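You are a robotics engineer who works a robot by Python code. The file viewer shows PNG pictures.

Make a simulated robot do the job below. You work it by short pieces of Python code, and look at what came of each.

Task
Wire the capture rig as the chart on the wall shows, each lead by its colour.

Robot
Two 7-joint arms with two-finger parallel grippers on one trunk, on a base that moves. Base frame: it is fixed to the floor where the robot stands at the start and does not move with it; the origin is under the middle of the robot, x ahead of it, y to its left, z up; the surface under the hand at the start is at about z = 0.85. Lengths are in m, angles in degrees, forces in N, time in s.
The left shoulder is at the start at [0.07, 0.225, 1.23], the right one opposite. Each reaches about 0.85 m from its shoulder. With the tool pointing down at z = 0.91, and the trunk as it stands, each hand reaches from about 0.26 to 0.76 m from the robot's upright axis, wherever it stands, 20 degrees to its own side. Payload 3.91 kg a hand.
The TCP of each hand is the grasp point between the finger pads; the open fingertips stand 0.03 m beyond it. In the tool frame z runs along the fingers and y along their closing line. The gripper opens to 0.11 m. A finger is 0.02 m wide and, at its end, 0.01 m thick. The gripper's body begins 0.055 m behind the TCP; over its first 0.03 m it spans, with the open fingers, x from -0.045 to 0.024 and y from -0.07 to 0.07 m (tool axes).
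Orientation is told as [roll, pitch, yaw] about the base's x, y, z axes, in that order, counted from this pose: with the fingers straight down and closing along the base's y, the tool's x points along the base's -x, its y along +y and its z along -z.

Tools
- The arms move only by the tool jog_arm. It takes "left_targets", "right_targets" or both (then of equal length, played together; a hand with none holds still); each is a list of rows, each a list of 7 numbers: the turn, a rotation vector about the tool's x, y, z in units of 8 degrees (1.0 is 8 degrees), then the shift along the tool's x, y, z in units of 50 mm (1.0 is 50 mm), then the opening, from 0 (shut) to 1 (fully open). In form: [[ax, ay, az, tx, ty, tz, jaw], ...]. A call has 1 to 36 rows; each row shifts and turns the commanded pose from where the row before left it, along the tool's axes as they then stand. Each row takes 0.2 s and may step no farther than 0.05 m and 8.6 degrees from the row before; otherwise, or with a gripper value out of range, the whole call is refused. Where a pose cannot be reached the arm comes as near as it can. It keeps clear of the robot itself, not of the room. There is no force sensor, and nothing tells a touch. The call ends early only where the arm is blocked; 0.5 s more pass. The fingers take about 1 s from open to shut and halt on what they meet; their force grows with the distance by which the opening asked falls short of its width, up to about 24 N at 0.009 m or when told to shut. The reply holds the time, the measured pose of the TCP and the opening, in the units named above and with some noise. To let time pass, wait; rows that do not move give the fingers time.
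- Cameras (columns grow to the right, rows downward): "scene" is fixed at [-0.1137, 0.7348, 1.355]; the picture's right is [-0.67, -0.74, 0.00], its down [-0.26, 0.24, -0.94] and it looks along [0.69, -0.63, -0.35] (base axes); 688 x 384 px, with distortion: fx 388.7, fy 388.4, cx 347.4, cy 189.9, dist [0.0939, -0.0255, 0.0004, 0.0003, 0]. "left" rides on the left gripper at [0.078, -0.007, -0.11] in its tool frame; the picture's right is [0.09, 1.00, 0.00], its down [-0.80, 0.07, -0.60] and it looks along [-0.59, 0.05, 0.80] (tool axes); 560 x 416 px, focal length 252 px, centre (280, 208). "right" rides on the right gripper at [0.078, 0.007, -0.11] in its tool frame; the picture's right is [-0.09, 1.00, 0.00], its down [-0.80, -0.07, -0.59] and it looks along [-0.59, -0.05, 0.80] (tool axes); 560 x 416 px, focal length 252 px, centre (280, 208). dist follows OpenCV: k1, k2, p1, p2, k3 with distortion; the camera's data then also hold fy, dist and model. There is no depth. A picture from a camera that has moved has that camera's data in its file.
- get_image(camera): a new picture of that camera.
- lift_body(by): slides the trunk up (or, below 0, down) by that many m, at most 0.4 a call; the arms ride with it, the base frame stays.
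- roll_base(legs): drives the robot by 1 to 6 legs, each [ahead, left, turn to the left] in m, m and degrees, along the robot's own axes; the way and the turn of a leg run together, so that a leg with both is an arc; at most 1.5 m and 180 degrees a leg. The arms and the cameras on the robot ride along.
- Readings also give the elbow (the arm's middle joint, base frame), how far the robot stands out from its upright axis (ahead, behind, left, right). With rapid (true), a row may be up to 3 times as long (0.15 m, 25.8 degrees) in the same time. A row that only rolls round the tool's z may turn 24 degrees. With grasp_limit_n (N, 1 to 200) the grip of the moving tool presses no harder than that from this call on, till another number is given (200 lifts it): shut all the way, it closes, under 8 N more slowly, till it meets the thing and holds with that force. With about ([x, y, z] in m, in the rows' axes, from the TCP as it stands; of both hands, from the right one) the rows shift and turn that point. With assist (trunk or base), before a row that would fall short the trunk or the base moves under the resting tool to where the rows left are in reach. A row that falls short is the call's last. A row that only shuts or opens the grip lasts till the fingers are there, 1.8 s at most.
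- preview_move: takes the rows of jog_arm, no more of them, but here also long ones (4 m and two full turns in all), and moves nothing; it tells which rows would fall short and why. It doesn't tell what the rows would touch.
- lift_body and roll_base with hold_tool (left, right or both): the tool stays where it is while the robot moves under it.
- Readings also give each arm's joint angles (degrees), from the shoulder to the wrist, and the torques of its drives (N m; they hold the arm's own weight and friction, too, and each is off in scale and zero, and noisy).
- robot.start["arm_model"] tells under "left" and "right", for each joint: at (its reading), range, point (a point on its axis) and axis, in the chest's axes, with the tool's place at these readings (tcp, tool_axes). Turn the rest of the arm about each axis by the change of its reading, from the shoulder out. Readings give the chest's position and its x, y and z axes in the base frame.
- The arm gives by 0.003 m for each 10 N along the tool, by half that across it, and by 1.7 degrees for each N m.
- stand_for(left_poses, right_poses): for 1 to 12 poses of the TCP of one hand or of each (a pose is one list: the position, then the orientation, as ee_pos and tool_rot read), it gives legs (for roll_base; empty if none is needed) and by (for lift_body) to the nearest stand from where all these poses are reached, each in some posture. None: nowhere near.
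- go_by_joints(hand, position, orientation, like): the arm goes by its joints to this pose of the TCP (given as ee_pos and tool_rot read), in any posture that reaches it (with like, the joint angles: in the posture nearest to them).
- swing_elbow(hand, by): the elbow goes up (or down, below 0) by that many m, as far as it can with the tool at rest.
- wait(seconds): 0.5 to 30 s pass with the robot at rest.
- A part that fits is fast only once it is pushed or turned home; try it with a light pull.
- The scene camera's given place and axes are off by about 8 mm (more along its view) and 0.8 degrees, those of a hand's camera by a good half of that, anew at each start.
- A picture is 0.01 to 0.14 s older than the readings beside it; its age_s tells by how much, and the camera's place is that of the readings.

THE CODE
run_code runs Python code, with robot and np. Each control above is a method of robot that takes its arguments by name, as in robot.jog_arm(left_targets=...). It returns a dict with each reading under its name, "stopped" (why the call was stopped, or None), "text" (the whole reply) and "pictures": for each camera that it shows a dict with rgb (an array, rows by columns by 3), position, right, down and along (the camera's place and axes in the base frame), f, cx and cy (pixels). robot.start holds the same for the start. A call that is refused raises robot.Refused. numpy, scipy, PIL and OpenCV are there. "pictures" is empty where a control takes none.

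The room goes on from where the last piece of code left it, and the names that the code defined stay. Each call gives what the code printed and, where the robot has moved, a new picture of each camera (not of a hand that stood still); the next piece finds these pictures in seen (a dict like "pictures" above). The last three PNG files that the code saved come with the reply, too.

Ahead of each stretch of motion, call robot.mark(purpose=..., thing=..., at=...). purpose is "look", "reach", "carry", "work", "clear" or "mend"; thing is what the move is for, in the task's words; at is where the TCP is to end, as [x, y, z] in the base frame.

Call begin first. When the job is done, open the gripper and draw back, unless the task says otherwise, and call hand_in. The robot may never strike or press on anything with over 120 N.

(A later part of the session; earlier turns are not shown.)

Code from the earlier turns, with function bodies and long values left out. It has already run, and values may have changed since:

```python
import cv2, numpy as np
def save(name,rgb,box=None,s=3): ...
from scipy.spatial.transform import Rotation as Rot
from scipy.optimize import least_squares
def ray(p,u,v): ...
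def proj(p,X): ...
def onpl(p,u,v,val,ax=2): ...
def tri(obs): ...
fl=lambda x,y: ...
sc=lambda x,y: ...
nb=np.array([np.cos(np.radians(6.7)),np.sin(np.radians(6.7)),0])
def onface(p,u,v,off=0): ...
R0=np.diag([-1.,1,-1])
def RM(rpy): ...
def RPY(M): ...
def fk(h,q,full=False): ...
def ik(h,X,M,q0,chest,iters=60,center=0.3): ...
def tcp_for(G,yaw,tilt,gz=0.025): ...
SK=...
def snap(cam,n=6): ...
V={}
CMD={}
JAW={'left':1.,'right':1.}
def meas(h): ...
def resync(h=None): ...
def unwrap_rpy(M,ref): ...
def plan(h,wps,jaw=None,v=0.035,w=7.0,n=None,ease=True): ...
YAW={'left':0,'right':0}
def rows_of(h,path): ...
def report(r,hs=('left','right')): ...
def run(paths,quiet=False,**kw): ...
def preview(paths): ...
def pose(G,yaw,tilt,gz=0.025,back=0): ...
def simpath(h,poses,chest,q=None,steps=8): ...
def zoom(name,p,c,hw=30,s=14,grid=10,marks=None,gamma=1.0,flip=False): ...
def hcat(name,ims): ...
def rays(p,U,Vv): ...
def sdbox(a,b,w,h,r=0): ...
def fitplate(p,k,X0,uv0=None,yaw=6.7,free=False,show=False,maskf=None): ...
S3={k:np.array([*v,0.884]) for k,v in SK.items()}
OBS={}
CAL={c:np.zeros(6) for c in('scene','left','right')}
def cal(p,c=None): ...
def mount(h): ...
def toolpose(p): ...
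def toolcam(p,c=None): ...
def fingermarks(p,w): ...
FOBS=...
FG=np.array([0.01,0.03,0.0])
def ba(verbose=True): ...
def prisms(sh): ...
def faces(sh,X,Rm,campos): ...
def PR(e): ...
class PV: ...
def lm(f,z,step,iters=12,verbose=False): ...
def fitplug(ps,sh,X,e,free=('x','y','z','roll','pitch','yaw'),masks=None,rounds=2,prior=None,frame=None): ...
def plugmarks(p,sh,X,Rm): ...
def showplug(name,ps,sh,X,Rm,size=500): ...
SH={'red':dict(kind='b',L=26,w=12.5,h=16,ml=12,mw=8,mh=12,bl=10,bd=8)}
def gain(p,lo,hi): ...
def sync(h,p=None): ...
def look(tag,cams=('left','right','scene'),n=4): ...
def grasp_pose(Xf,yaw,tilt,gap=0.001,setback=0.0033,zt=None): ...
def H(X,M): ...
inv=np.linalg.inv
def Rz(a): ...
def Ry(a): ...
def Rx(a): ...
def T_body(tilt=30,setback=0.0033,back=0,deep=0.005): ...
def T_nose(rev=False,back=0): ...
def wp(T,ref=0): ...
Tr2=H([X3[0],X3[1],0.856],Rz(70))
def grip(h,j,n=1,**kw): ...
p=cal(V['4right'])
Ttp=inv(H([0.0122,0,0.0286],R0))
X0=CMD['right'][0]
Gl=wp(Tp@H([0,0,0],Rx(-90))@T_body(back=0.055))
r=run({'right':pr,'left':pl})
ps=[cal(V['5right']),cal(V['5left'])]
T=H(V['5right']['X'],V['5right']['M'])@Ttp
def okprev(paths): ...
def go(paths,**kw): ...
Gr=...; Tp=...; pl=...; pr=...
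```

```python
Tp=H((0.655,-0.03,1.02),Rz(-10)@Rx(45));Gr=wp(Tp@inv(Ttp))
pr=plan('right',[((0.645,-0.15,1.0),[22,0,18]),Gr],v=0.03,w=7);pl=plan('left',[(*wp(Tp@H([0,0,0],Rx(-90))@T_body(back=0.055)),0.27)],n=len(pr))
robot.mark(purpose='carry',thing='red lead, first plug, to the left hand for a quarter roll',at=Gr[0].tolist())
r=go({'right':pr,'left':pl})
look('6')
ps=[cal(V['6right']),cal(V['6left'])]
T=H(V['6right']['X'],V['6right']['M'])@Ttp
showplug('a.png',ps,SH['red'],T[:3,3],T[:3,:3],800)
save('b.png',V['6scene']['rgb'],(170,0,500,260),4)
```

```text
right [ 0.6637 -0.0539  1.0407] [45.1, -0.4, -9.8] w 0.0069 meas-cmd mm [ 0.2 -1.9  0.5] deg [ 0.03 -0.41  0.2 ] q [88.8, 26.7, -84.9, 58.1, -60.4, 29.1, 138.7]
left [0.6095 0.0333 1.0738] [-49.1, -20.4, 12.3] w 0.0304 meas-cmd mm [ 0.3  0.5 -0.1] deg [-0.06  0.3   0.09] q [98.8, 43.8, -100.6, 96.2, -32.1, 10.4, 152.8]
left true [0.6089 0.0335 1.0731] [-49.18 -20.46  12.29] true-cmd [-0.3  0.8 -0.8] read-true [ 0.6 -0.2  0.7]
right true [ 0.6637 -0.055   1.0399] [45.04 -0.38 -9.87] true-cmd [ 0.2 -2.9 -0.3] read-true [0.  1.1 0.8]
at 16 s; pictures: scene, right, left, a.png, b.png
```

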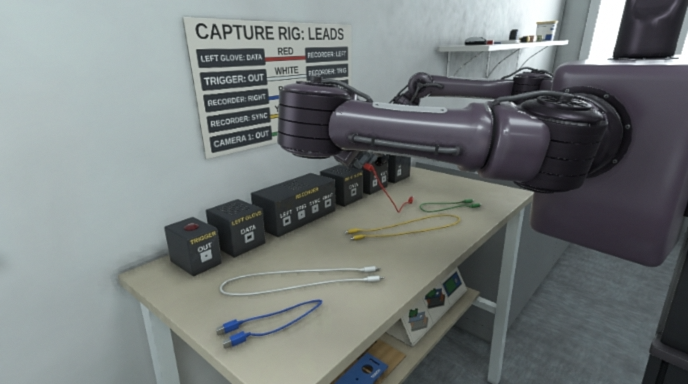

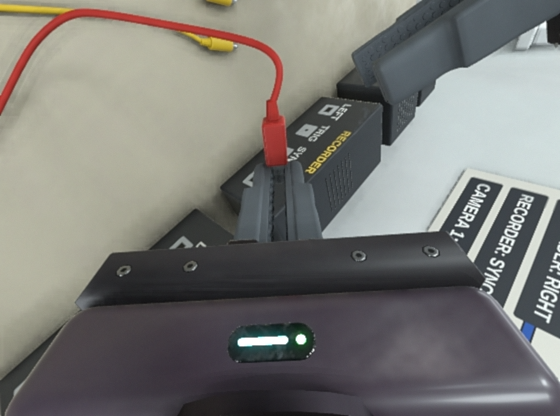

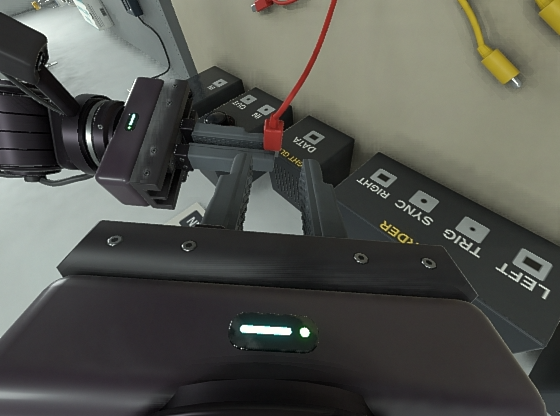

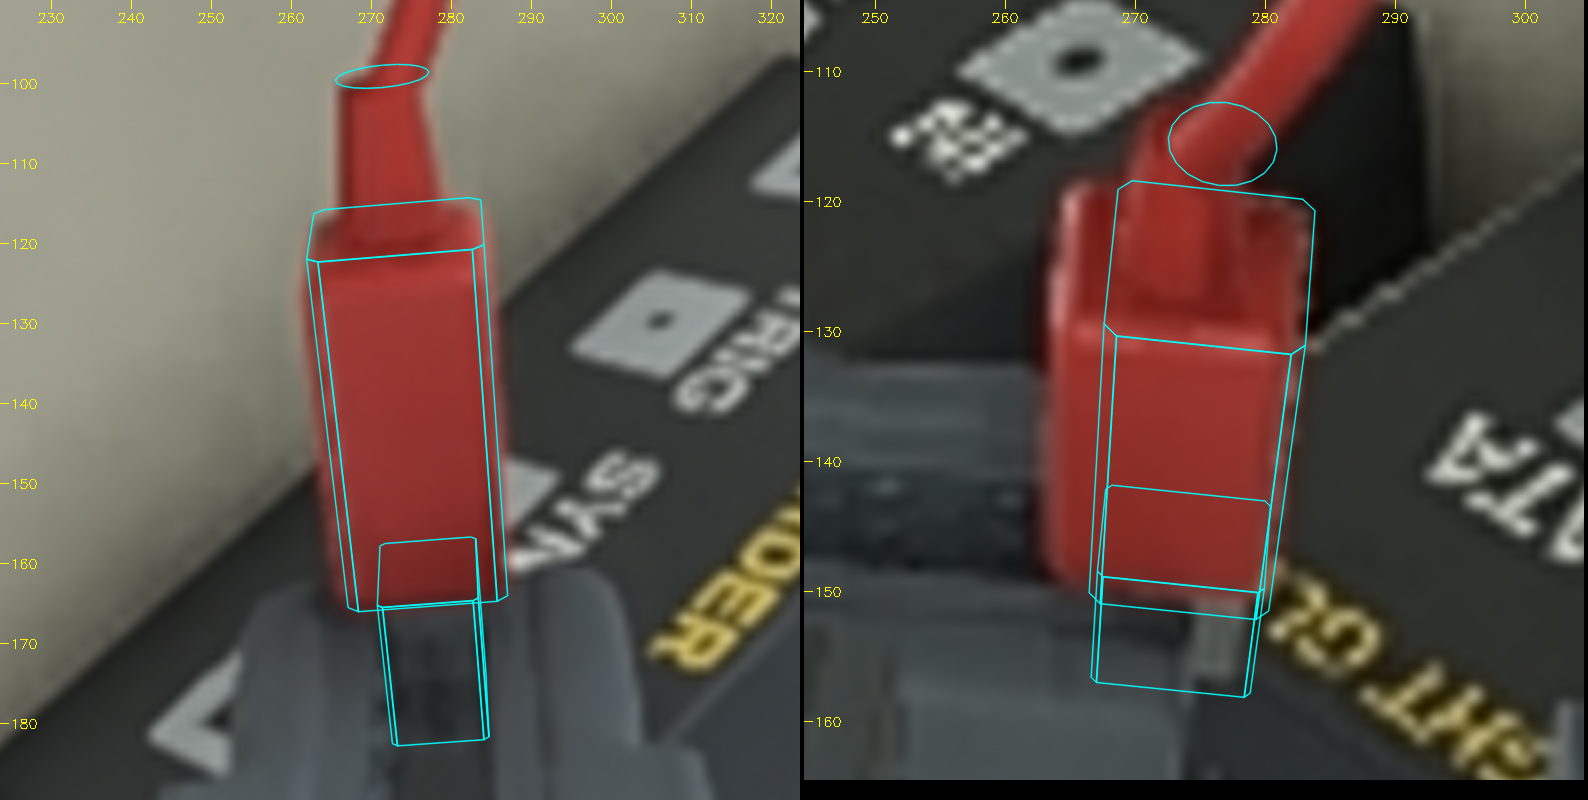

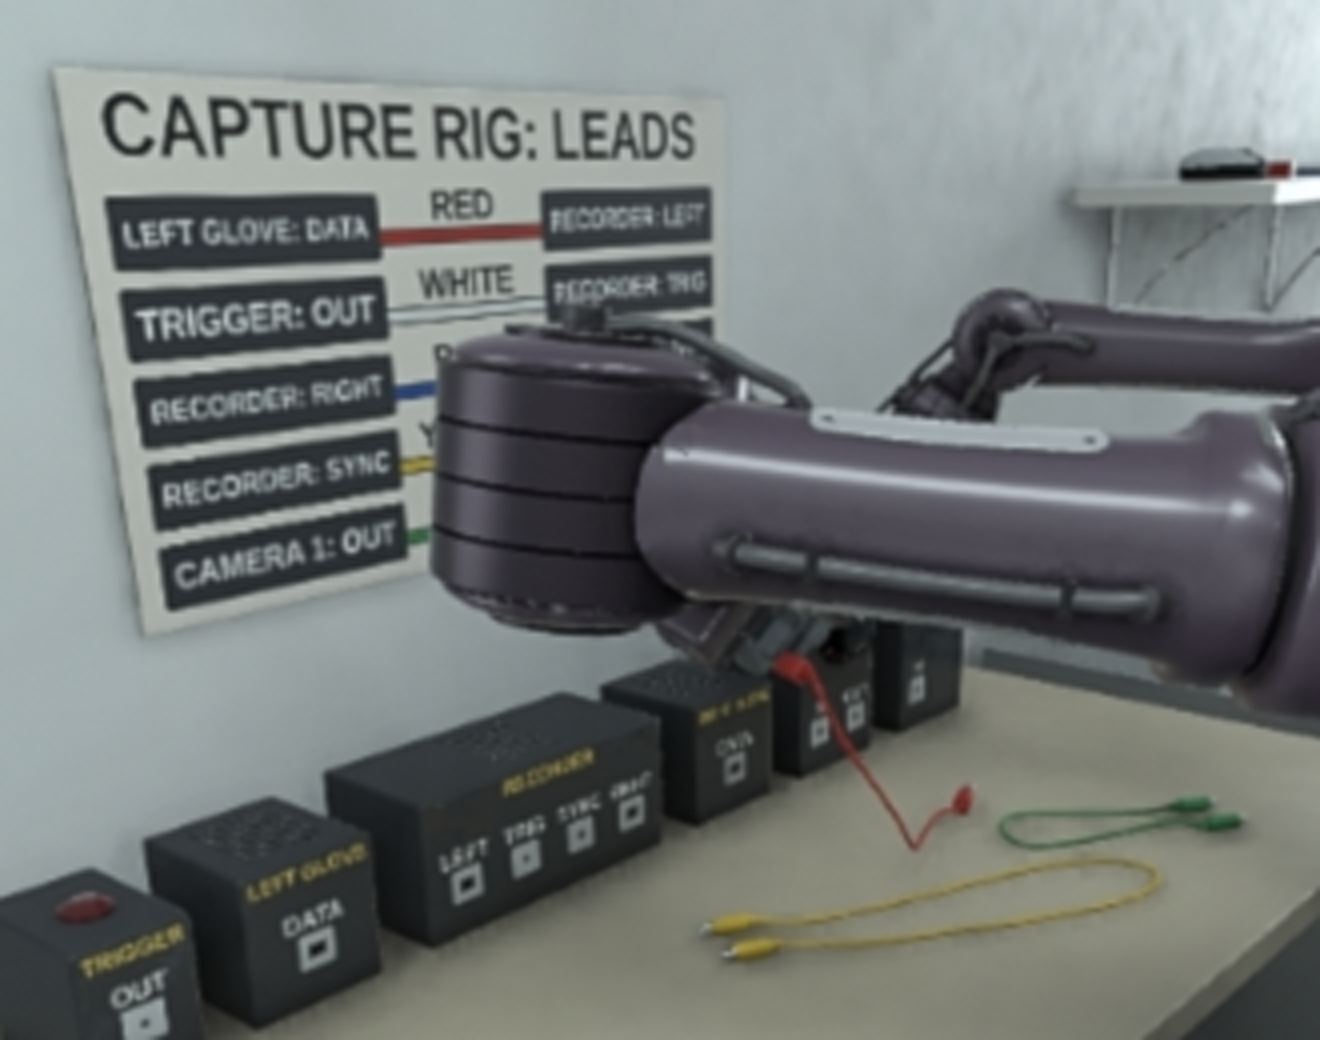

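```python
def addobs(v,keys,show=False):
    p=cal(V[v])
    for k in keys:
        u,z,rms=fitplate(p,k,S3[k],yaw=6.9)
        good=rms<11 and abs(z[2]-1.01)<0.05
        print(v,k,u.round(1),z.round(2),round(rms,1),'' if good else 'REJECT')
        if good: OBS[v,k]=(u,0.08)
addobs('5left',['lg','rt','rs','rr','c1o']);addobs('5right',['c1o']);addobs('6left',['rl','rt','rs','rr','rg','c1o','c2i']);addobs('6right',['rt','rl'])
ba()
ps=[cal(V['6right']),cal(V['6left'])]
Tt=H(V['6right']['X'],V['6right']['M']);T=Tt@Ttp
s0=dict(SH['red']);s0['h']=15
sh,X,e=fitplug(ps,s0,T[:3,3]+T[:3,2]*0.002,[0,0,0],free=('x','y','z','roll','pitch','yaw','L','w','h'),frame=T[:3,:3])
print(inv(Tt)@H(X,T[:3,:3]@PR(e)))
showplug('a.png',ps,sh,X,T[:3,:3]@PR(e),800)
hcat('b.png',[zoom(None,V['6left'],(273,135),28,14,gamma=0.7),zoom(None,V['6left'],(272,12),28,14,gamma=0.7)])
```

```text
5left lg [502.9 143.7] [-0.4   0.53  1.    0.23] 7.5 
5left rt [326.2 155.3] [-0.14  0.78  1.    0.01] 8.9 
5left rs [290.8 157.6] [0.15 0.86 1.   0.04] 6.2 
5left rr [260.8 159.6] [ 0.16  1.09  1.01 -0.17] 6.8 
5left c1o [155.7 166.6] [-1.54  0.94  1.02  0.14] 8.9 
5right c1o [100.1 233.6] [0.39 0.24 1.01 0.48] 5.7 
6left rl [531.8 263.4] [-2.55  1.47  0.99  0.29] 9.0 
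6left rt [472.  228.9] [-2.15  1.55  1.   -0.04] 7.4 
6left rs [423.3 200.6] [-1.73  1.67  1.    0.01] 7.4 
6left rr [383.  177.2] [-1.75  1.82  1.    0.2 ] 8.5 
6left rg [313.3 136.8] [-1.39  1.63  1.01 -0.  ] 5.8 
6left c1o [247.9  99. ] [-1.9   1.66  1.01  0.04] 7.9 
6left c2i [219.3  82.5] [-2.18  1.87  1.    0.18] 8.1 
6right rt [306.1 129.9] [-1.03  2.36  1.02  0.52] 4.3 
6right rl [328.1 109.3] [-1.74  2.38  1.01 -0.59] 5.8 
scene [-3.7 -1.5 -0.5] [-0.04  0.11  0.52] sd [2.9 5.3 1.5] [0.24 0.13 0.26]
left [ 4.8  3.4 -3.7] [-0.09 -0.31 -0.69] sd [0.2 0.2 0.2] [0.02 0.02 0.02]
right [-0.9  0.8 -6.8] [ 0.18  0.63 -0.07] sd [0.2 0.3 0.3] [0.03 0.03 0.02]
finger [0.0098 0.0319 0.0014] [0.0001 0.0004 0.0002]
c1i [ 0.7895 -0.2153  0.8887] [0.3 0.2 0.2] d 0.759
c1o [ 0.7961 -0.2693  0.8889] [0.1 0.2 0.2] d 0.7592
c2i [ 0.8079 -0.3697  0.8888] [0.2 0.2 0.2] d 0.7592
lg [0.725  0.3192 0.8892] [0.3 0.2 0.2] d 0.7573
rg [ 0.7754 -0.0982  0.8888] [0.2 0.2 0.2] d 0.7587
rl [0.7403 0.1938 0.8887] [0.1 0.1 0.2] d 0.7579
rr [0.7601 0.0272 0.8889] [0.2 0.2 0.2] d 0.7581
rs [0.7537 0.0827 0.8887] [0.2 0.1 0.2] d 0.7582
rt [0.7472 0.1384 0.8886] [0.2 0.1 0.2] d 0.7582
to [0.7115 0.4377 0.8888] [0.3 0.2 0.2] d 0.7577
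rms 0.121 big {('1left', 'rr'): array([0.44, 0.11]), ('right', 0): array([ 0.78, -0.  ]), ('right', 1): array([0.58, 0.14]), ('right', 2): array([-0.45,  0.56]), ('right', 3): array([-0.48,  0.29]), ('right', 4): array([-0.5 ,  0.29]), ('right', 5): array([0.49, 0.24]), ('left', 6): array([-2.04, -0.37]), ('left', 7): array([-1.8 , -0.44]), ('left', 8): array([-1.24, -0.44]), ('left', 9): array([-1.34,  0.35])}
fit x=653.44(0.04) y=-33.78(0.04) z=1021.29(0.04) roll=-0.50(0.26) pitch=-3.27(0.16) yaw=0.95(0.12) L=24.84(0.06) w=10.76(0.07) h=13.25(0.08) rms 7.8
[[-0.9982  0.0162  0.0573  0.0138]
 [ 0.0166  0.9998  0.0078  0.0004]
 [-0.0571  0.0087 -0.9983  0.0266]
 [ 0.      0.      0.      1.    ]]
at 16 s; pictures: a.png, b.png
```

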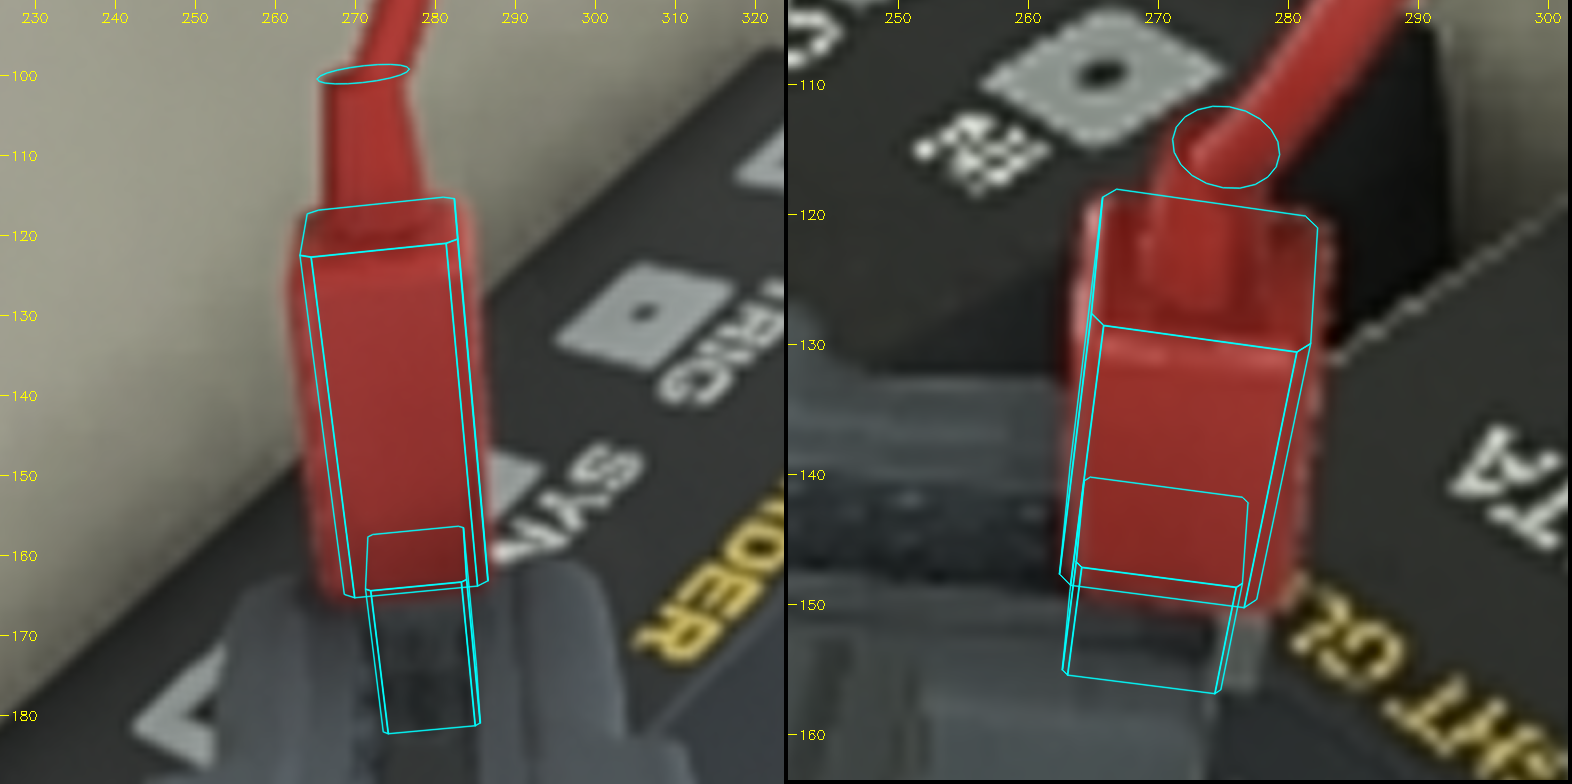

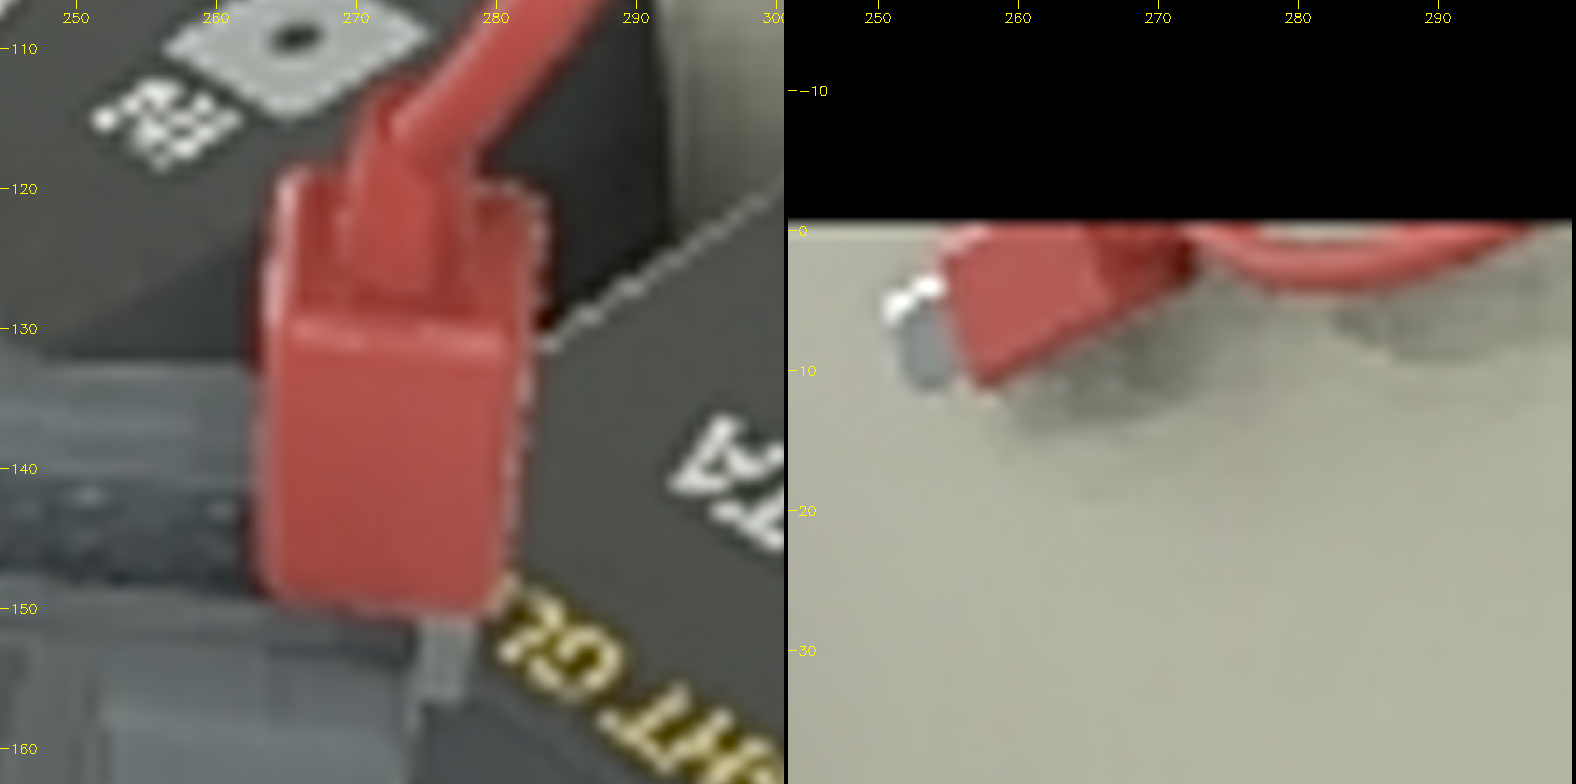

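```python
from scipy.sparse import lil_matrix
for c in CAL: CAL[c]=np.r_[CAL[c][:6],0,0,0,0]
DV={}
def cal(p,c=None,dv=None):
    c=CAL[p['cam']] if c is None else c
    q=dict(p);B=np.c_[p['right'],p['down'],p['along']]
    u,_,vt=np.linalg.svd(B);B=u@vt
    q['position']=p['position']+B@c[:3]; B=B@Rot.from_rotvec(c[3:6]).as_matrix()
    if dv is not None: q['position']=q['position']+dv[:3]; B=Rot.from_rotvec(dv[3:]).as_matrix()@B
    q['f']=p['f']*(1+c[6]); q['cx']=p['cx']+c[7]*250; q['cy']=p['cy']+c[8]*250
    if 'fy' in p:q['fy']=p['fy']*(1+c[6])
    q['right'],q['down'],q['along']=B.T; return q
def ba(verbose=True,sv=(0.0005,0.001),sf=1e-5,sc_=1e-5,store=True):
    keys=sorted({k for v,k in OBS}); cams=['scene','left','right']; sk=[k for k in keys if k in SK]; views=sorted({v for v,k in OBS})
    n0=33+3*len(keys); byv={v:[k for vv,k in OBS if vv==v] for v in views}
    def unpack(z): return {c:z[10*i:10*i+10] for i,c in enumerate(cams)},{k:z[33+3*i:36+3*i] for i,k in enumerate(keys)},z[30:33],{v:z[n0+6*i:n0+6*i+6] for i,v in enumerate(views)}
    def res(z,det=False):
        C,Xs,fg,dv=unpack(z);out=[];D={}
        for v in views:
            cv=cal(V[v],C[V[v]['cam']],dv[v]); E=proj(cv,np.array([Xs[k] for k in byv[v]]))
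            for k,e in zip(byv[v],E): u,s=OBS[v,k]; out+=list((e-u)/s); D[v,k]=e-u
            out+=list(dv[v][:3]/sv[0])+list(dv[v][3:]/sv[1])
        tc={h:toolcam(V['0'+h],C[h]) for h in('left','right')}
        for i,(h,w,sy,sx,u) in enumerate(FOBS):
            e=proj(tc[h],[sx*fg[0],sy*(w/2+fg[2]),fg[1]])-u;out+=list(e/0.5);D[h,i]=e
        out+=list((fg-[0.01,0.03,0])/[0.001,0.003,0.0004])
        for c in cams:
            sp,sr=(0.007,0.010) if c=='scene' else (0.003,0.006)
            out+=list(C[c][:3]/sp)+list(C[c][3:6]/sr)+[C[c][6]/sf,C[c][7]/sc_,C[c][8]/sc_,C[c][9]*1e3]
        for k in keys: out+=list((Xs[k]-S3[k])/0.1)
        A=np.array([Xs[k] for k in sk]); out+=list((A[:,2]-A[:,2].mean())/0.0002)
        out+=list((A[:,0]-np.polyval(np.polyfit(A[:,1],A[:,0],1),A[:,1]))/0.0005)
        return D if det else np.array(out)
    z0=np.r_[np.concatenate([CAL[c] for c in cams]),FG,np.concatenate([S3[k] for k in keys]),np.concatenate([DV.get(v,np.zeros(6)) for v in views])]
    o=least_squares(res,z0,x_scale=0.001,loss='soft_l1',f_scale=2,max_nfev=25);C,Xs,fg,dv=unpack(o.x)
    if store: CAL.update(C);S3.update(Xs);FG[:]=fg;DV.update(dv)
    sd=np.sqrt(np.diag(np.linalg.inv(o.jac.T@o.jac)));Cs,Ss,fs,_=unpack(sd);D=res(o.x,True)
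    for c in cams: print(c,(C[c][:3]*1000).round(1),np.degrees(C[c][3:6]).round(2),C[c][6:9].round(4),'sd',(Cs[c][:3]*1000).round(1),np.degrees(Cs[c][3:6]).round(2))
    print('finger',fg,'cost',round(o.cost,1),'rms',np.sqrt(np.mean(np.array([e for k,e in D.items() if k[0] in V])**2)).round(3),'big',{k:e.round(2) for k,e in D.items() if abs(e).max()>0.7})
    if verbose:
        for k in keys: print(k,Xs[k],(Ss[k]*1000).round(1),'d',round(Xs[k]@nb,4))
        for v in views: print(v,(dv[v][:3]*1000).round(1),np.degrees(dv[v][3:]).round(2))
ba(False,sv=(1e-5,1e-5),sf=0.01,sc_=0.01,store=False)
ba(False,sv=(0.0007,0.001),sf=0.01,sc_=0.01,store=False)
ba(True,sv=(0.0007,0.001))
```

```text
scene [-2.4 -2.5  1. ] [0.05 0.09 0.5 ] [-0.002   0.0007 -0.0031] sd [5.6 5.9 5.1] [0.34 0.25 0.27]
left [ 4.1  4.2 -5.3] [-0.26 -0.37 -0.75] [ 0.0023 -0.0028  0.0048] sd [0.2 0.3 0.6] [0.08 0.05 0.03]
right [-0.8  1.2 -4.4] [ 0.77  0.43 -0.1 ] [-0.0094 -0.0038 -0.0092] sd [0.2 0.4 0.7] [0.23 0.08 0.03]
finger [0.0098 0.0312 0.0012] cost 102.2 rms 0.109 big {('left', 8): array([-1.14, -0.33]), ('left', 9): array([-1.25,  0.31])}
scene [-0.8 -3.2 -1.5] [-0.09 -0.1   0.59] [ 0.0001 -0.0018 -0.0003] sd [5.6 6.  5.5] [0.35 0.28 0.28]
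left [ 3.   4.1 -3. ] [ 0.07 -0.21 -0.61] [ 0.001  -0.002  -0.0021] sd [0.3 0.7 1. ] [0.14 0.11 0.08]
right [-1.3  1.9 -3.6] [ 0.22  0.53 -0.  ] [-0.0044 -0.0046  0.0017] sd [0.4 0.7 1. ] [0.26 0.12 0.08]
finger [0.0096 0.0301 0.0005] cost 15.7 rms 0.023 big {}
scene [ 2.1 -4.2 -4. ] [-0.16 -0.14  0.6 ] [ 0. -0.  0.] sd [3.5 5.6 3. ] [0.26 0.16 0.27]
left [ 3.1  3.9 -2.7] [-0.02 -0.13 -0.6 ] [-0. -0. -0.] sd [0.3 0.5 0.7] [0.07 0.07 0.07]
right [-1.   1.7 -4.2] [0.32 0.66 0.01] [-0. -0.  0.] sd [0.3 0.6 0.8] [0.09 0.09 0.07]
finger [0.0096 0.0306 0.0005] cost 17.9 rms 0.025 big {}
c1i [ 0.7891 -0.2145  0.8886] [0.6 0.5 0.7] d 0.7587
c1o [ 0.7954 -0.2681  0.8886] [0.6 0.5 0.7] d 0.7587
c2i [ 0.8071 -0.3679  0.8887] [0.8 0.6 0.6] d 0.7587
lg [0.7264 0.3186 0.8887] [0.7 0.6 0.7] d 0.7586
rg [ 0.7753 -0.098   0.8887] [0.5 0.4 0.6] d 0.7586
rl [0.7411 0.1935 0.8886] [0.6 0.5 0.6] d 0.7586
rr [0.7606 0.0268 0.8887] [0.5 0.4 0.6] d 0.7585
rs [0.7541 0.0823 0.8886] [0.5 0.4 0.6] d 0.7586
rt [0.7477 0.1379 0.8886] [0.5 0.4 0.6] d 0.7587
to [0.7125 0.438  0.8887] [0.8 0.9 0.7] d 0.7588
0left [ 0.3 -0.5  0.2] [-0.05 -0.02  0.  ]
0right [-0.   0.6  0.2] [ 0.02 -0.    0.  ]
0scene [-0.  -0.   0.1] [ 0.01 -0.   -0.  ]
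1left [0.  0.6 0.3] [-0.01 -0.01  0.04]
1right [-0.3  0.1  0.3] [ 0.   -0.01  0.01]
5left [ 0.2 -0.2 -0.3] [ 0.03  0.01 -0.03]
5right [ 0.  -0.2  0. ] [-0. -0. -0.]
6left [ 0.  -0.  -0.7] [ 0.01  0.02 -0.  ]
6right [-0.2 -0.3 -0.1] [-0.    0.01  0.01]
at 16 s; pictures: none, as the robot has not moved
```

```python
from scipy.ndimage import map_coordinates
def solid(sh):
    a=np.arange(48)*np.pi/24;c,s=np.cos(a),np.sin(a)
    def ring(x,w,h,r):
        if sh['kind']=='c' or r is None: return np.c_[np.full(48,x),c*w/2,s*h/2]
        r=max(r,0.01);return np.c_[np.full(48,x),np.sign(c+1e-9)*(w/2-r)+r*c,np.sign(s+1e-9)*(h/2-r)+r*s]
    r=sh.get('r',1.0);w=sh['w'];h=sh['h'] if sh['kind']=='b' else w;L=sh['L'];mw=sh['mw'];mh=sh['mh'] if sh['kind']=='b' else mw;ch=sh.get('ch',1.5)
    body=np.vstack([ring(x,w-2*d,h-2*d,r-d) for t in np.radians([0,30,60,90]) for d in [r*(1-np.cos(t))] for x in(-r+r*np.sin(t),-L+r-r*np.sin(t))])
    nose=np.vstack([ring(0,mw,mh,0.5),ring(sh['ml']-ch,mw,mh,0.5),ring(sh['ml'],mw-2*ch*sh.get('cs',0.8),mh-2*ch*sh.get('cs',0.8),0.5)])
    boot=np.vstack([ring(-L,sh['bd'],sh['bd'],None),ring(-L-sh['bl'],sh['bd']*.7,sh['bd']*.7,None)])
    return [body/1000,nose/1000,boot/1000]
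def hulls(p,sh,T):
    return [cv2.convexHull(proj(p,T[:3,3]+s@T[:3,:3].T).astype(np.float32))[:,0] for s in solid(sh)]
def fingerhulls(p,Tt,w):
    out=[]
    for s in(-1,1):
        for z0,z1,th in((-0.06,0.008,0.0165),(0.008,0.031,0.0105)):
            q=np.array([[x,s*(w/2+y),z] for x in(-.0102,.0102) for y in(0.0003,th) for z in(z0,z1)])
            out.append(cv2.convexHull(proj(p,Tt[:3,3]+q@Tt[:3,:3].T).astype(np.float32))[:,0])
    return out
def edges(p,sh,T,rng=2.5,occ=(),parts=(0,1)):
    Hs=hulls(p,sh,T);out=[];A=p['avg'];behind=(T[:3,:3].T@(p['position']-T[:3,3]))[0]<0
    for i in parts:
        h=Hs[i].astype(float);h2=np.roll(h,-1,0);ln=np.linalg.norm(h2-h,axis=1);cs=np.r_[0,np.cumsum(ln)];cen=h.mean(0)
        for s in np.arange(0,cs[-1],0.7):
            j=np.searchsorted(cs,s,'right')-1;d=(h2[j]-h[j])/ln[j];q=h[j]+d*(s-cs[j]);n=np.array([d[1],-d[0]]);n*=np.sign(n@(q-cen))
            oth=[Hs[k] for k in range(3) if k!=i and not(i==0 and k==1 and behind)]+list(occ)
            if any(cv2.pointPolygonTest(o,(float(q[0]),float(q[1])),True)>-1.0 for o in oth):continue
            if not(3<q[0]<A.shape[1]-4 and 3<q[1]<A.shape[0]-4):continue
            t=np.arange(-rng-.5,rng+.51,0.125);pp=q+t[:,None]*n
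            I=np.array([map_coordinates(A[...,c][max(int(q[1])-9,0):int(q[1])+10,max(int(q[0])-9,0):int(q[0])+10],[pp[:,1]-max(int(q[1])-9,0),pp[:,0]-max(int(q[0])-9,0)],order=3,mode='nearest') for c in range(3)]).T
            g=I[8:]-I[:-8];tt=t[4:-4];mu=g.mean(1,keepdims=True);G=np.sqrt(3*mu[:,0]**2+4*((g-mu)**2).sum(1))
            k=np.argmax(G*np.exp(-tt**2/(2*(1.3*rng)**2)))
            if k in(0,len(G)-1) or G[k]<12:continue
            out.append((i,q+tt[k]*n,n,min(1,G[k]/40)))
    return out
def efit(ps,sh,T,free=('x','y','z','roll','pitch','yaw'),occs=None,prior=None,parts=(0,1),rngs=(3,2,1.5,1.2),quiet=False):
    names=['x','y','z','roll','pitch','yaw'];T0=T.copy();sh0=dict(sh)
    def un(z):
        s=dict(sh0);v=np.zeros(6)
        for n,a in zip(free,z):
            if n in names:v[names.index(n)]=a
            else:s[n]=a
        return s,T0@H(v[:3]/1000,PR(v[3:]))
    z=np.array([0. if n in names else sh[n] for n in free],float)
    for rng in rngs:
        s,T=un(z);E=[edges(p,s,T,rng,occs[i] if occs else (),parts) for i,p in enumerate(ps)]
        Ea=[[(np.array([e[1] for e in EE if e[0]==k]),np.array([e[2] for e in EE if e[0]==k]),np.array([e[3] for e in EE if e[0]==k])) for k in range(2)] for EE in E]
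        def f(z):
            s,T=un(z);so=solid(s);out=[]
            for p,ee in zip(ps,Ea):
                for k,(q,n,w) in enumerate(ee):
                    if len(q): out.append(w*((proj(p,T[:3,3]+so[k]@T[:3,:3].T)@n.T).max(0)-(q*n).sum(1)))
            if prior: out.append(np.array(prior(s,T))*1.0)
            return np.concatenate(out+[(z-z0)*0.02])
        z0=z.copy();o=least_squares(f,z,loss='soft_l1',f_scale=0.35,diff_step=None);z=o.x
    sd=np.sqrt(np.diag(np.linalg.pinv(o.jac.T@o.jac)))*0.6
    if not quiet: print('efit',' '.join(f'{n}={a:.2f}({b:.2f})' for n,a,b in zip(free,z,sd)),'n',[len(e) for e in E],'med',np.median(abs(o.fun)).round(2))
    LAST['E']=E
    return un(z)
LAST={}
def showfit(name,ps,sh,T,size=600,E=True,extra=None,gamma=0.85):
    ims=[]
    for i,p in enumerate(ps):
        Hs=hulls(p,sh,T);uv=np.vstack(Hs);hw=int(np.ptp(uv,axis=0).max()/2+8)
        mk=[(np.vstack([h,h[:1]]),(0,255,255)) for h in Hs]
        if E and len(LAST['E'])==len(ps): mk+=[(np.array([e[1],e[1]+e[2]*0.15]),(255,255,0)) for e in LAST['E'][i]]
        if extra: mk+=extra[i]
        ims.append(zoom(None,p,(uv.min(0)+uv.max(0))/2,hw,max(3,size//(2*hw)),marks=mk,gamma=gamma))
    hcat(name,ims)
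def cv_(v): return cal(V[v],dv=DV.get(v))
def TT(v): return H(*toolpose(V[v]))
SH['red'].update(h=15,mw=8,mh=12,r=1.2)
ps=[cv_('6right'),cv_('6left')]
T=TT('6right')@Ttp@H([0,0,0.002],np.eye(3))
sh,T6=efit(ps,SH['red'],T,free=('x','y','z','pitch','yaw','L','w','h'),parts=(0,))
print(inv(TT('6right'))@T6)
showfit('a.png',ps,sh,T6,800)
ps=[cv_(v) for v in('0right','1right','2right','3right')]
sh,T2=efit(ps,sh,Tr2@H([0,0,0],np.eye(3)),free=('x','y','z','pitch','yaw','L','w','h','ml','mw','mh'))
print(T2)
showfit('b.png',ps,sh,T2,480)
```

```text
efit x=-0.23(0.08) y=-0.56(0.07) z=-1.33(0.14) pitch=0.58(0.43) yaw=-0.76(0.26) L=24.60(0.17) w=12.76(0.10) h=15.24(0.15) n [176, 122] med 0.15
[[-0.9999 -0.0133 -0.0101  0.0124]
 [-0.0133  0.9999 -0.0001 -0.0006]
 [ 0.0101 -0.     -0.9999  0.0279]
 [ 0.      0.      0.      1.    ]]
efit x=0.06(0.14) y=-0.35(0.05) z=1.91(0.26) pitch=-4.24(1.06) yaw=-0.26(0.14) L=26.31(0.23) w=12.62(0.07) h=11.47(0.44) ml=12.81(0.39) mw=8.12(0.13) mh=-2.51(1.04) n [69, 135, 166, 234] med 0.16
[[ 0.3453 -0.9382 -0.0256  0.6344]
 [ 0.9356  0.3462 -0.0694 -0.2961]
 [ 0.074   0.      0.9973  0.8579]
 [ 0.      0.      0.      1.    ]]
at 16 s; pictures: a.png, b.png
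```

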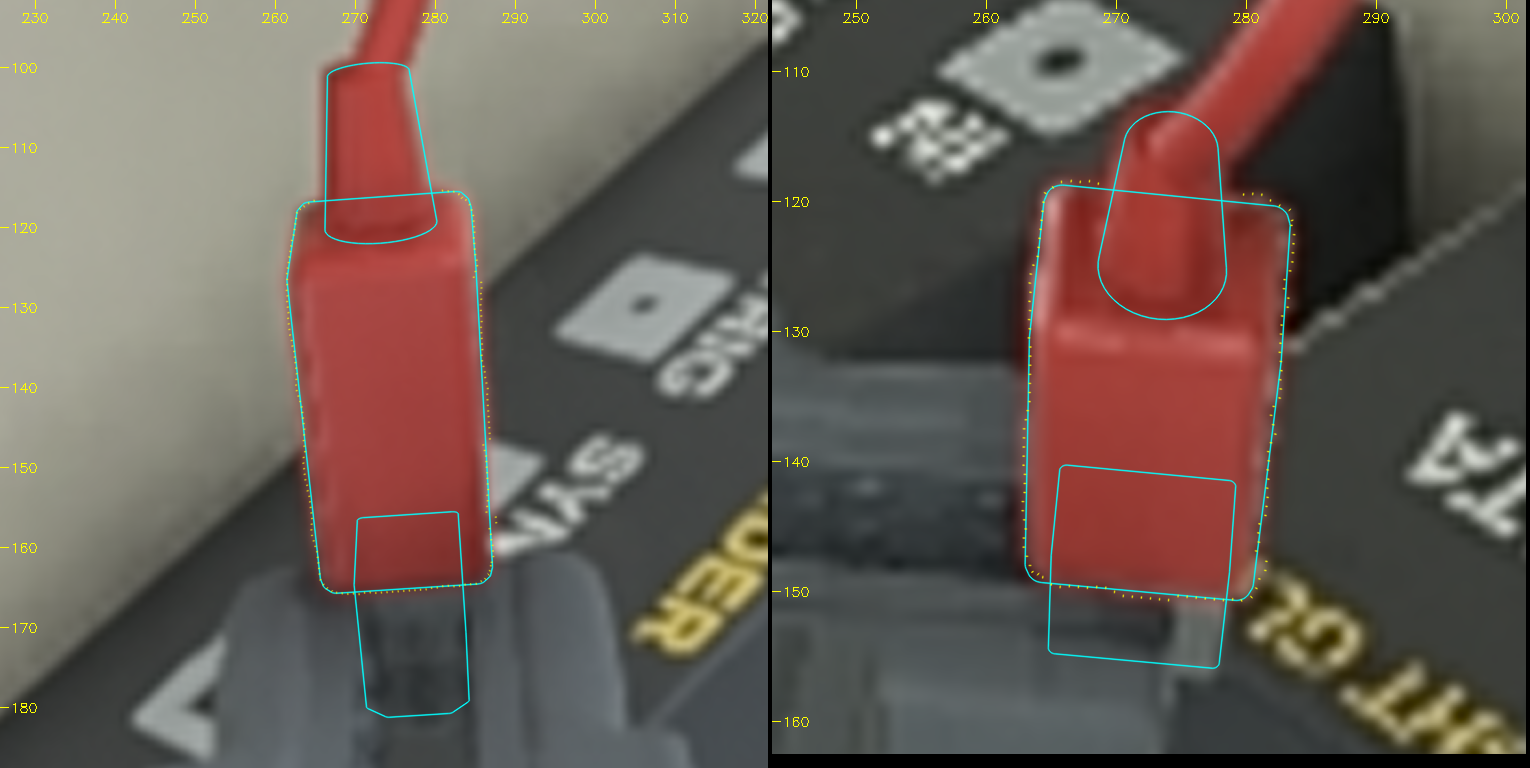

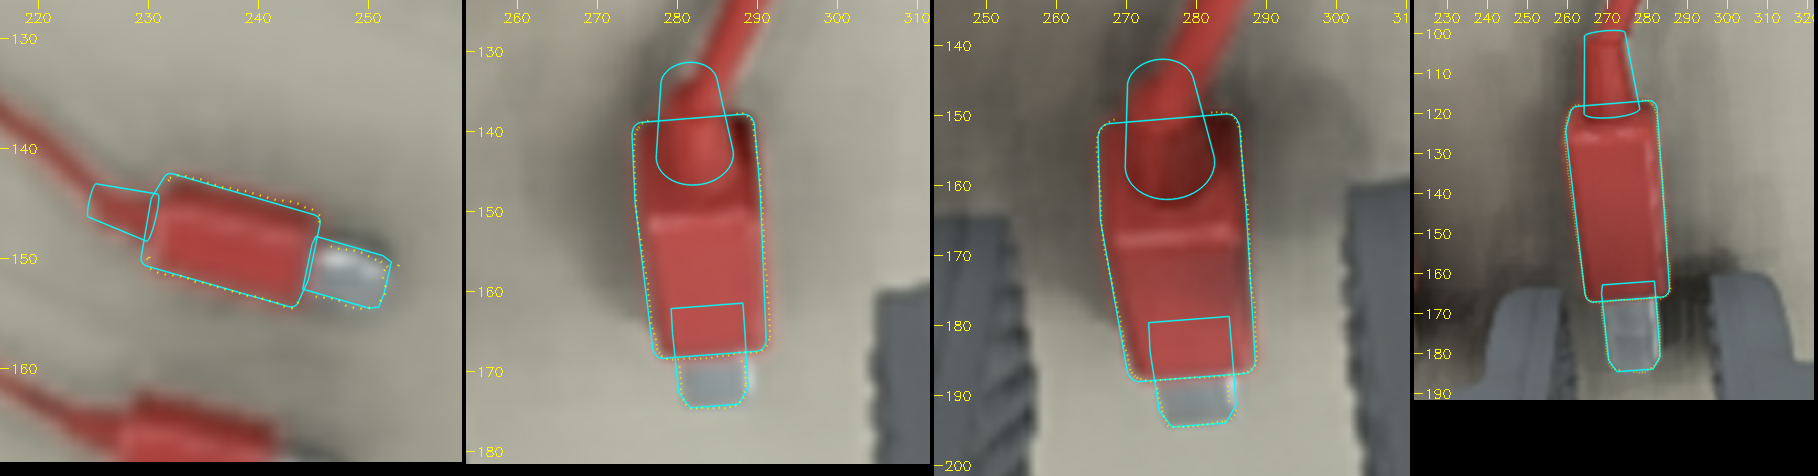

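```python
SH['red'].update(L=24.8,w=12.7,h=15.2,ml=12.3)
Tg=TT('6right')@H((inv(TT('6right'))@T6)[:3,3],R0)
Tl=Tg@H([0,0,0],Rx(-90))@T_body(deep=0.009,setback=0.0035)
G=wp(Tl);print(G)
robot.mark(purpose='reach',thing='red lead, body of the first plug',at=G[0].tolist())
r=go({'left':plan('left',[(*G,0.25)],v=0.018)})
look('7',('left','right'))
T7=TT('7right')@inv(TT('6right'))@T6
print((inv(T7@H([0,0,0],Rx(-90))@T_body(deep=0.009,setback=0.0035))@TT('7left')))
ps=[cv_('7right'),cv_('7left')]
showfit('a.png',ps,SH['red'],T7,800,E=False)
```

```text
(array([ 0.6295, -0.0117,  1.0369]), array([-49.223 , -21.0697,  12.3817]))
left [ 0.631  -0.012   1.0369] [-49.2, -20.9, 12.2] w 0.0418 meas-cmd mm [ 1.5 -0.3  0. ] deg [-0.02  0.17 -0.17] q [94.6, 34.4, -102.2, 88.2, -27.9, 8.0, 152.1]
left true [ 0.6295 -0.0128  1.0369] [-49.2  -20.76  12.17] true-cmd [ 0.  -1.   0.1] read-true [ 1.5  0.8 -0. ]
right true [ 0.6637 -0.0552  1.0398] [45.06 -0.38 -9.87] true-cmd [ 0.2 -3.2 -0.4] read-true [0.1 1.1 1.1]
[[ 1.     -0.0068 -0.0072  0.0006]
 [ 0.0067  1.     -0.0064 -0.0003]
 [ 0.0072  0.0063  1.      0.0006]
 [ 0.      0.      0.      1.    ]]
at 18 s; pictures: scene, left, a.png
```

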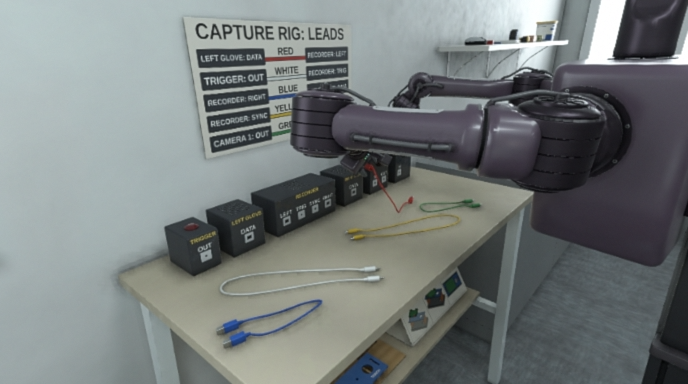

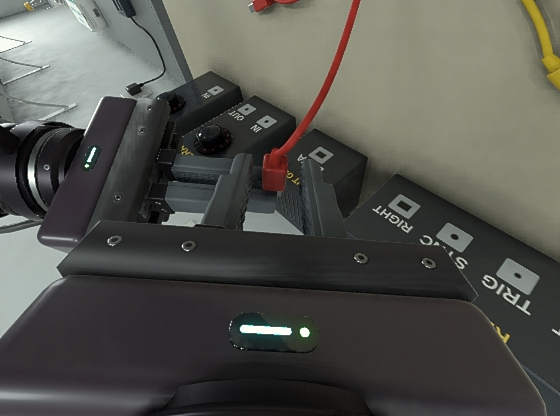

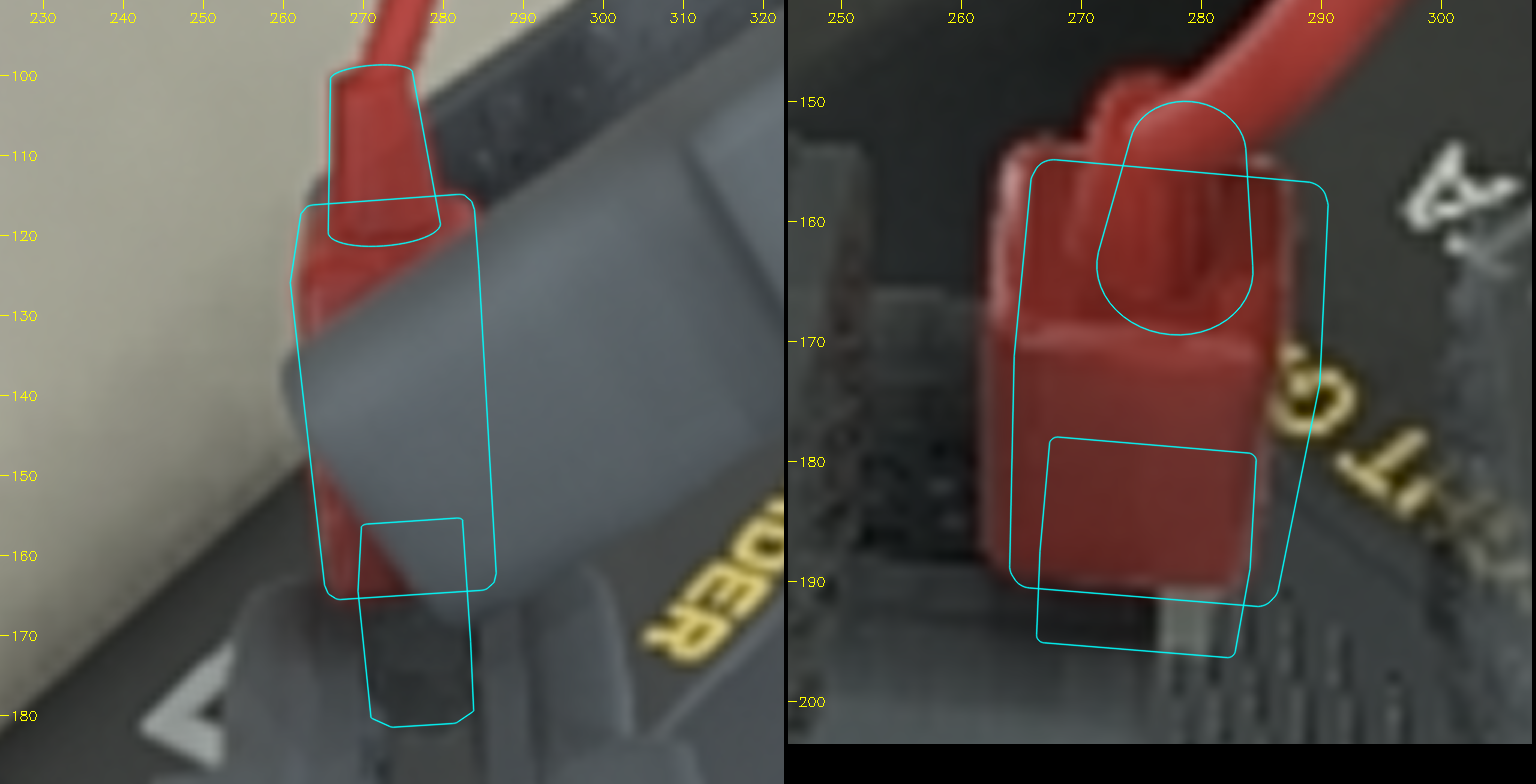

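```python
look('7',('left',))
p=cv_('7left')
sh,T7l=efit([p],SH['red'],T7@H([0,0,0.0015],np.eye(3)),free=('x','z'),parts=(0,))
print(inv(TT('7left'))@T7l)
showfit('a.png',[p],SH['red'],T7l,800)
zoom('b.png',p,(278,175),(60,40),10,marks=fingermarks(V['7left'],0.0275+0.001))
```

```text
left true [ 0.6295 -0.0128  1.0369] [-49.2  -20.76  12.17] true-cmd [ 0.  -1.   0.1] read-true [ 1.5  0.8 -0. ]
efit x=-1.03(0.16) z=0.13(0.05) n [149] med 0.19
[[-0.8624 -0.5062 -0.0067 -0.012 ]
 [ 0.009  -0.0021 -1.     -0.001 ]
 [ 0.5062 -0.8624  0.0064  0.0346]
 [ 0.      0.      0.      1.    ]]
at 18 s; pictures: a.png, b.png
```

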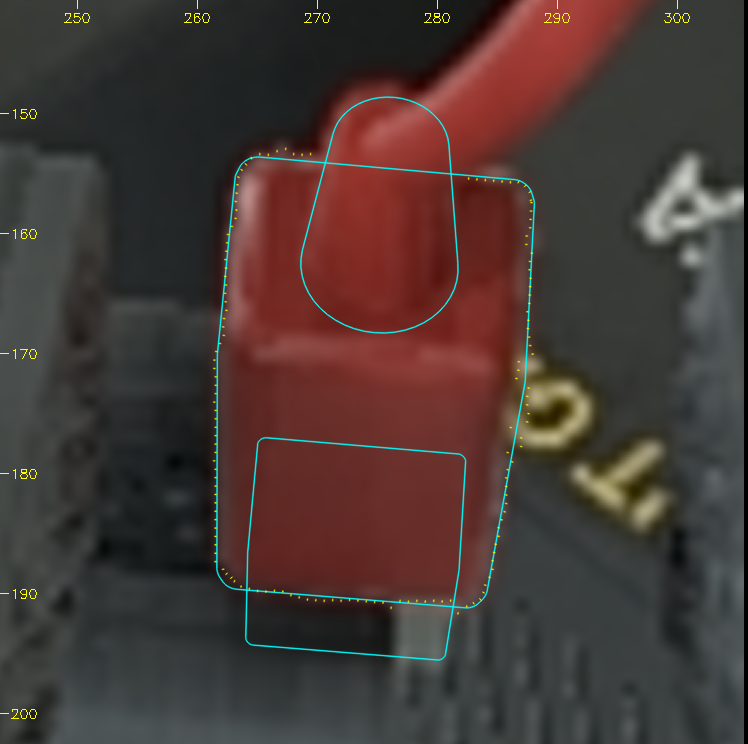

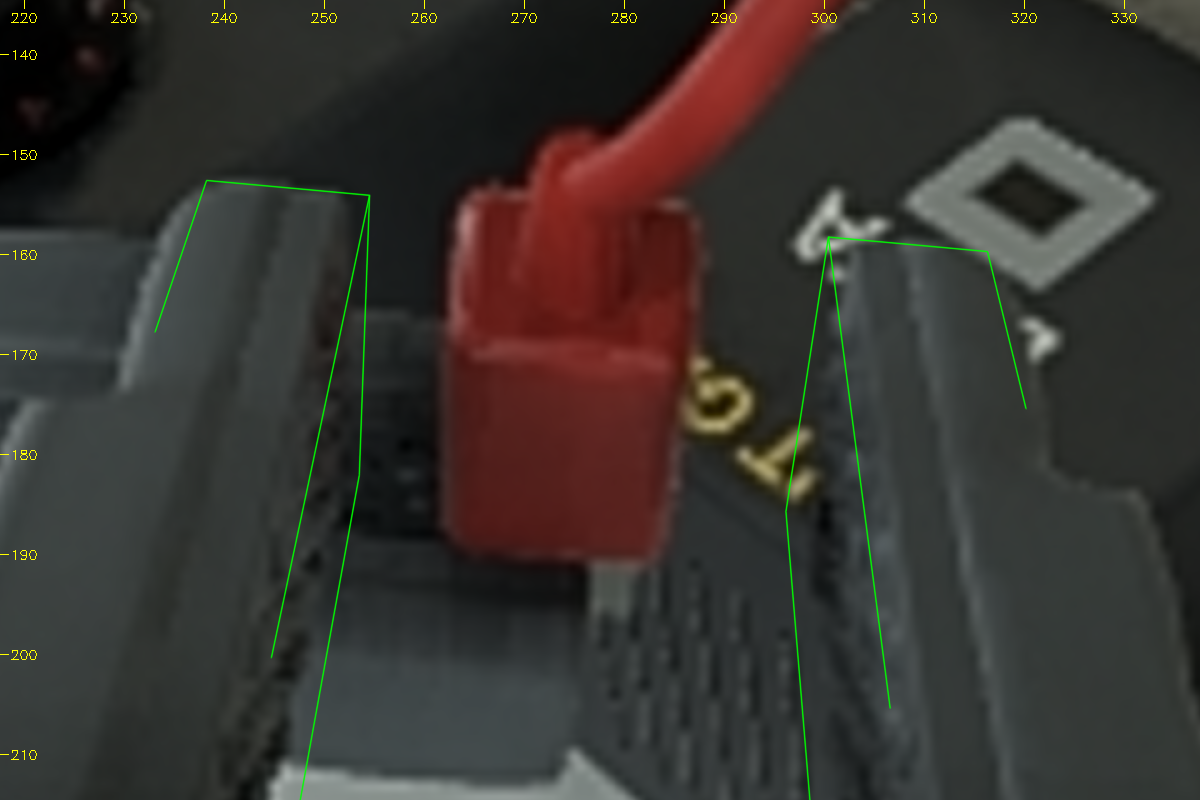

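```python
X,M=CMD['left']
r=run({'left':[(X+M@[0,-0.001,0],M,0.0,YAW['left'])]+[(X+M@[0,-0.001,0],M,0.0,YAW['left'])]*2})
print(r['left_grip_width'])
look('8',('left',))
w=r['left_grip_width']
zoom('a.png',cv_('8left'),(278,175),(60,40),10)
```

```text
left [ 0.6308 -0.0124  1.0374] [-49.2, -20.7, 12.1] w 0.0142 meas-cmd mm [ 1.4  0.  -0.2] deg [-0.06  0.37 -0.27] q [94.6, 34.4, -102.1, 88.2, -27.9, 8.0, 152.2]
0.0142
left true [ 0.6294 -0.0132  1.0372] [-49.24 -20.73  12.14] true-cmd [-0.  -0.8 -0.4] read-true [1.4 0.8 0.2]
at 19 s; pictures: scene, left, a.png
```

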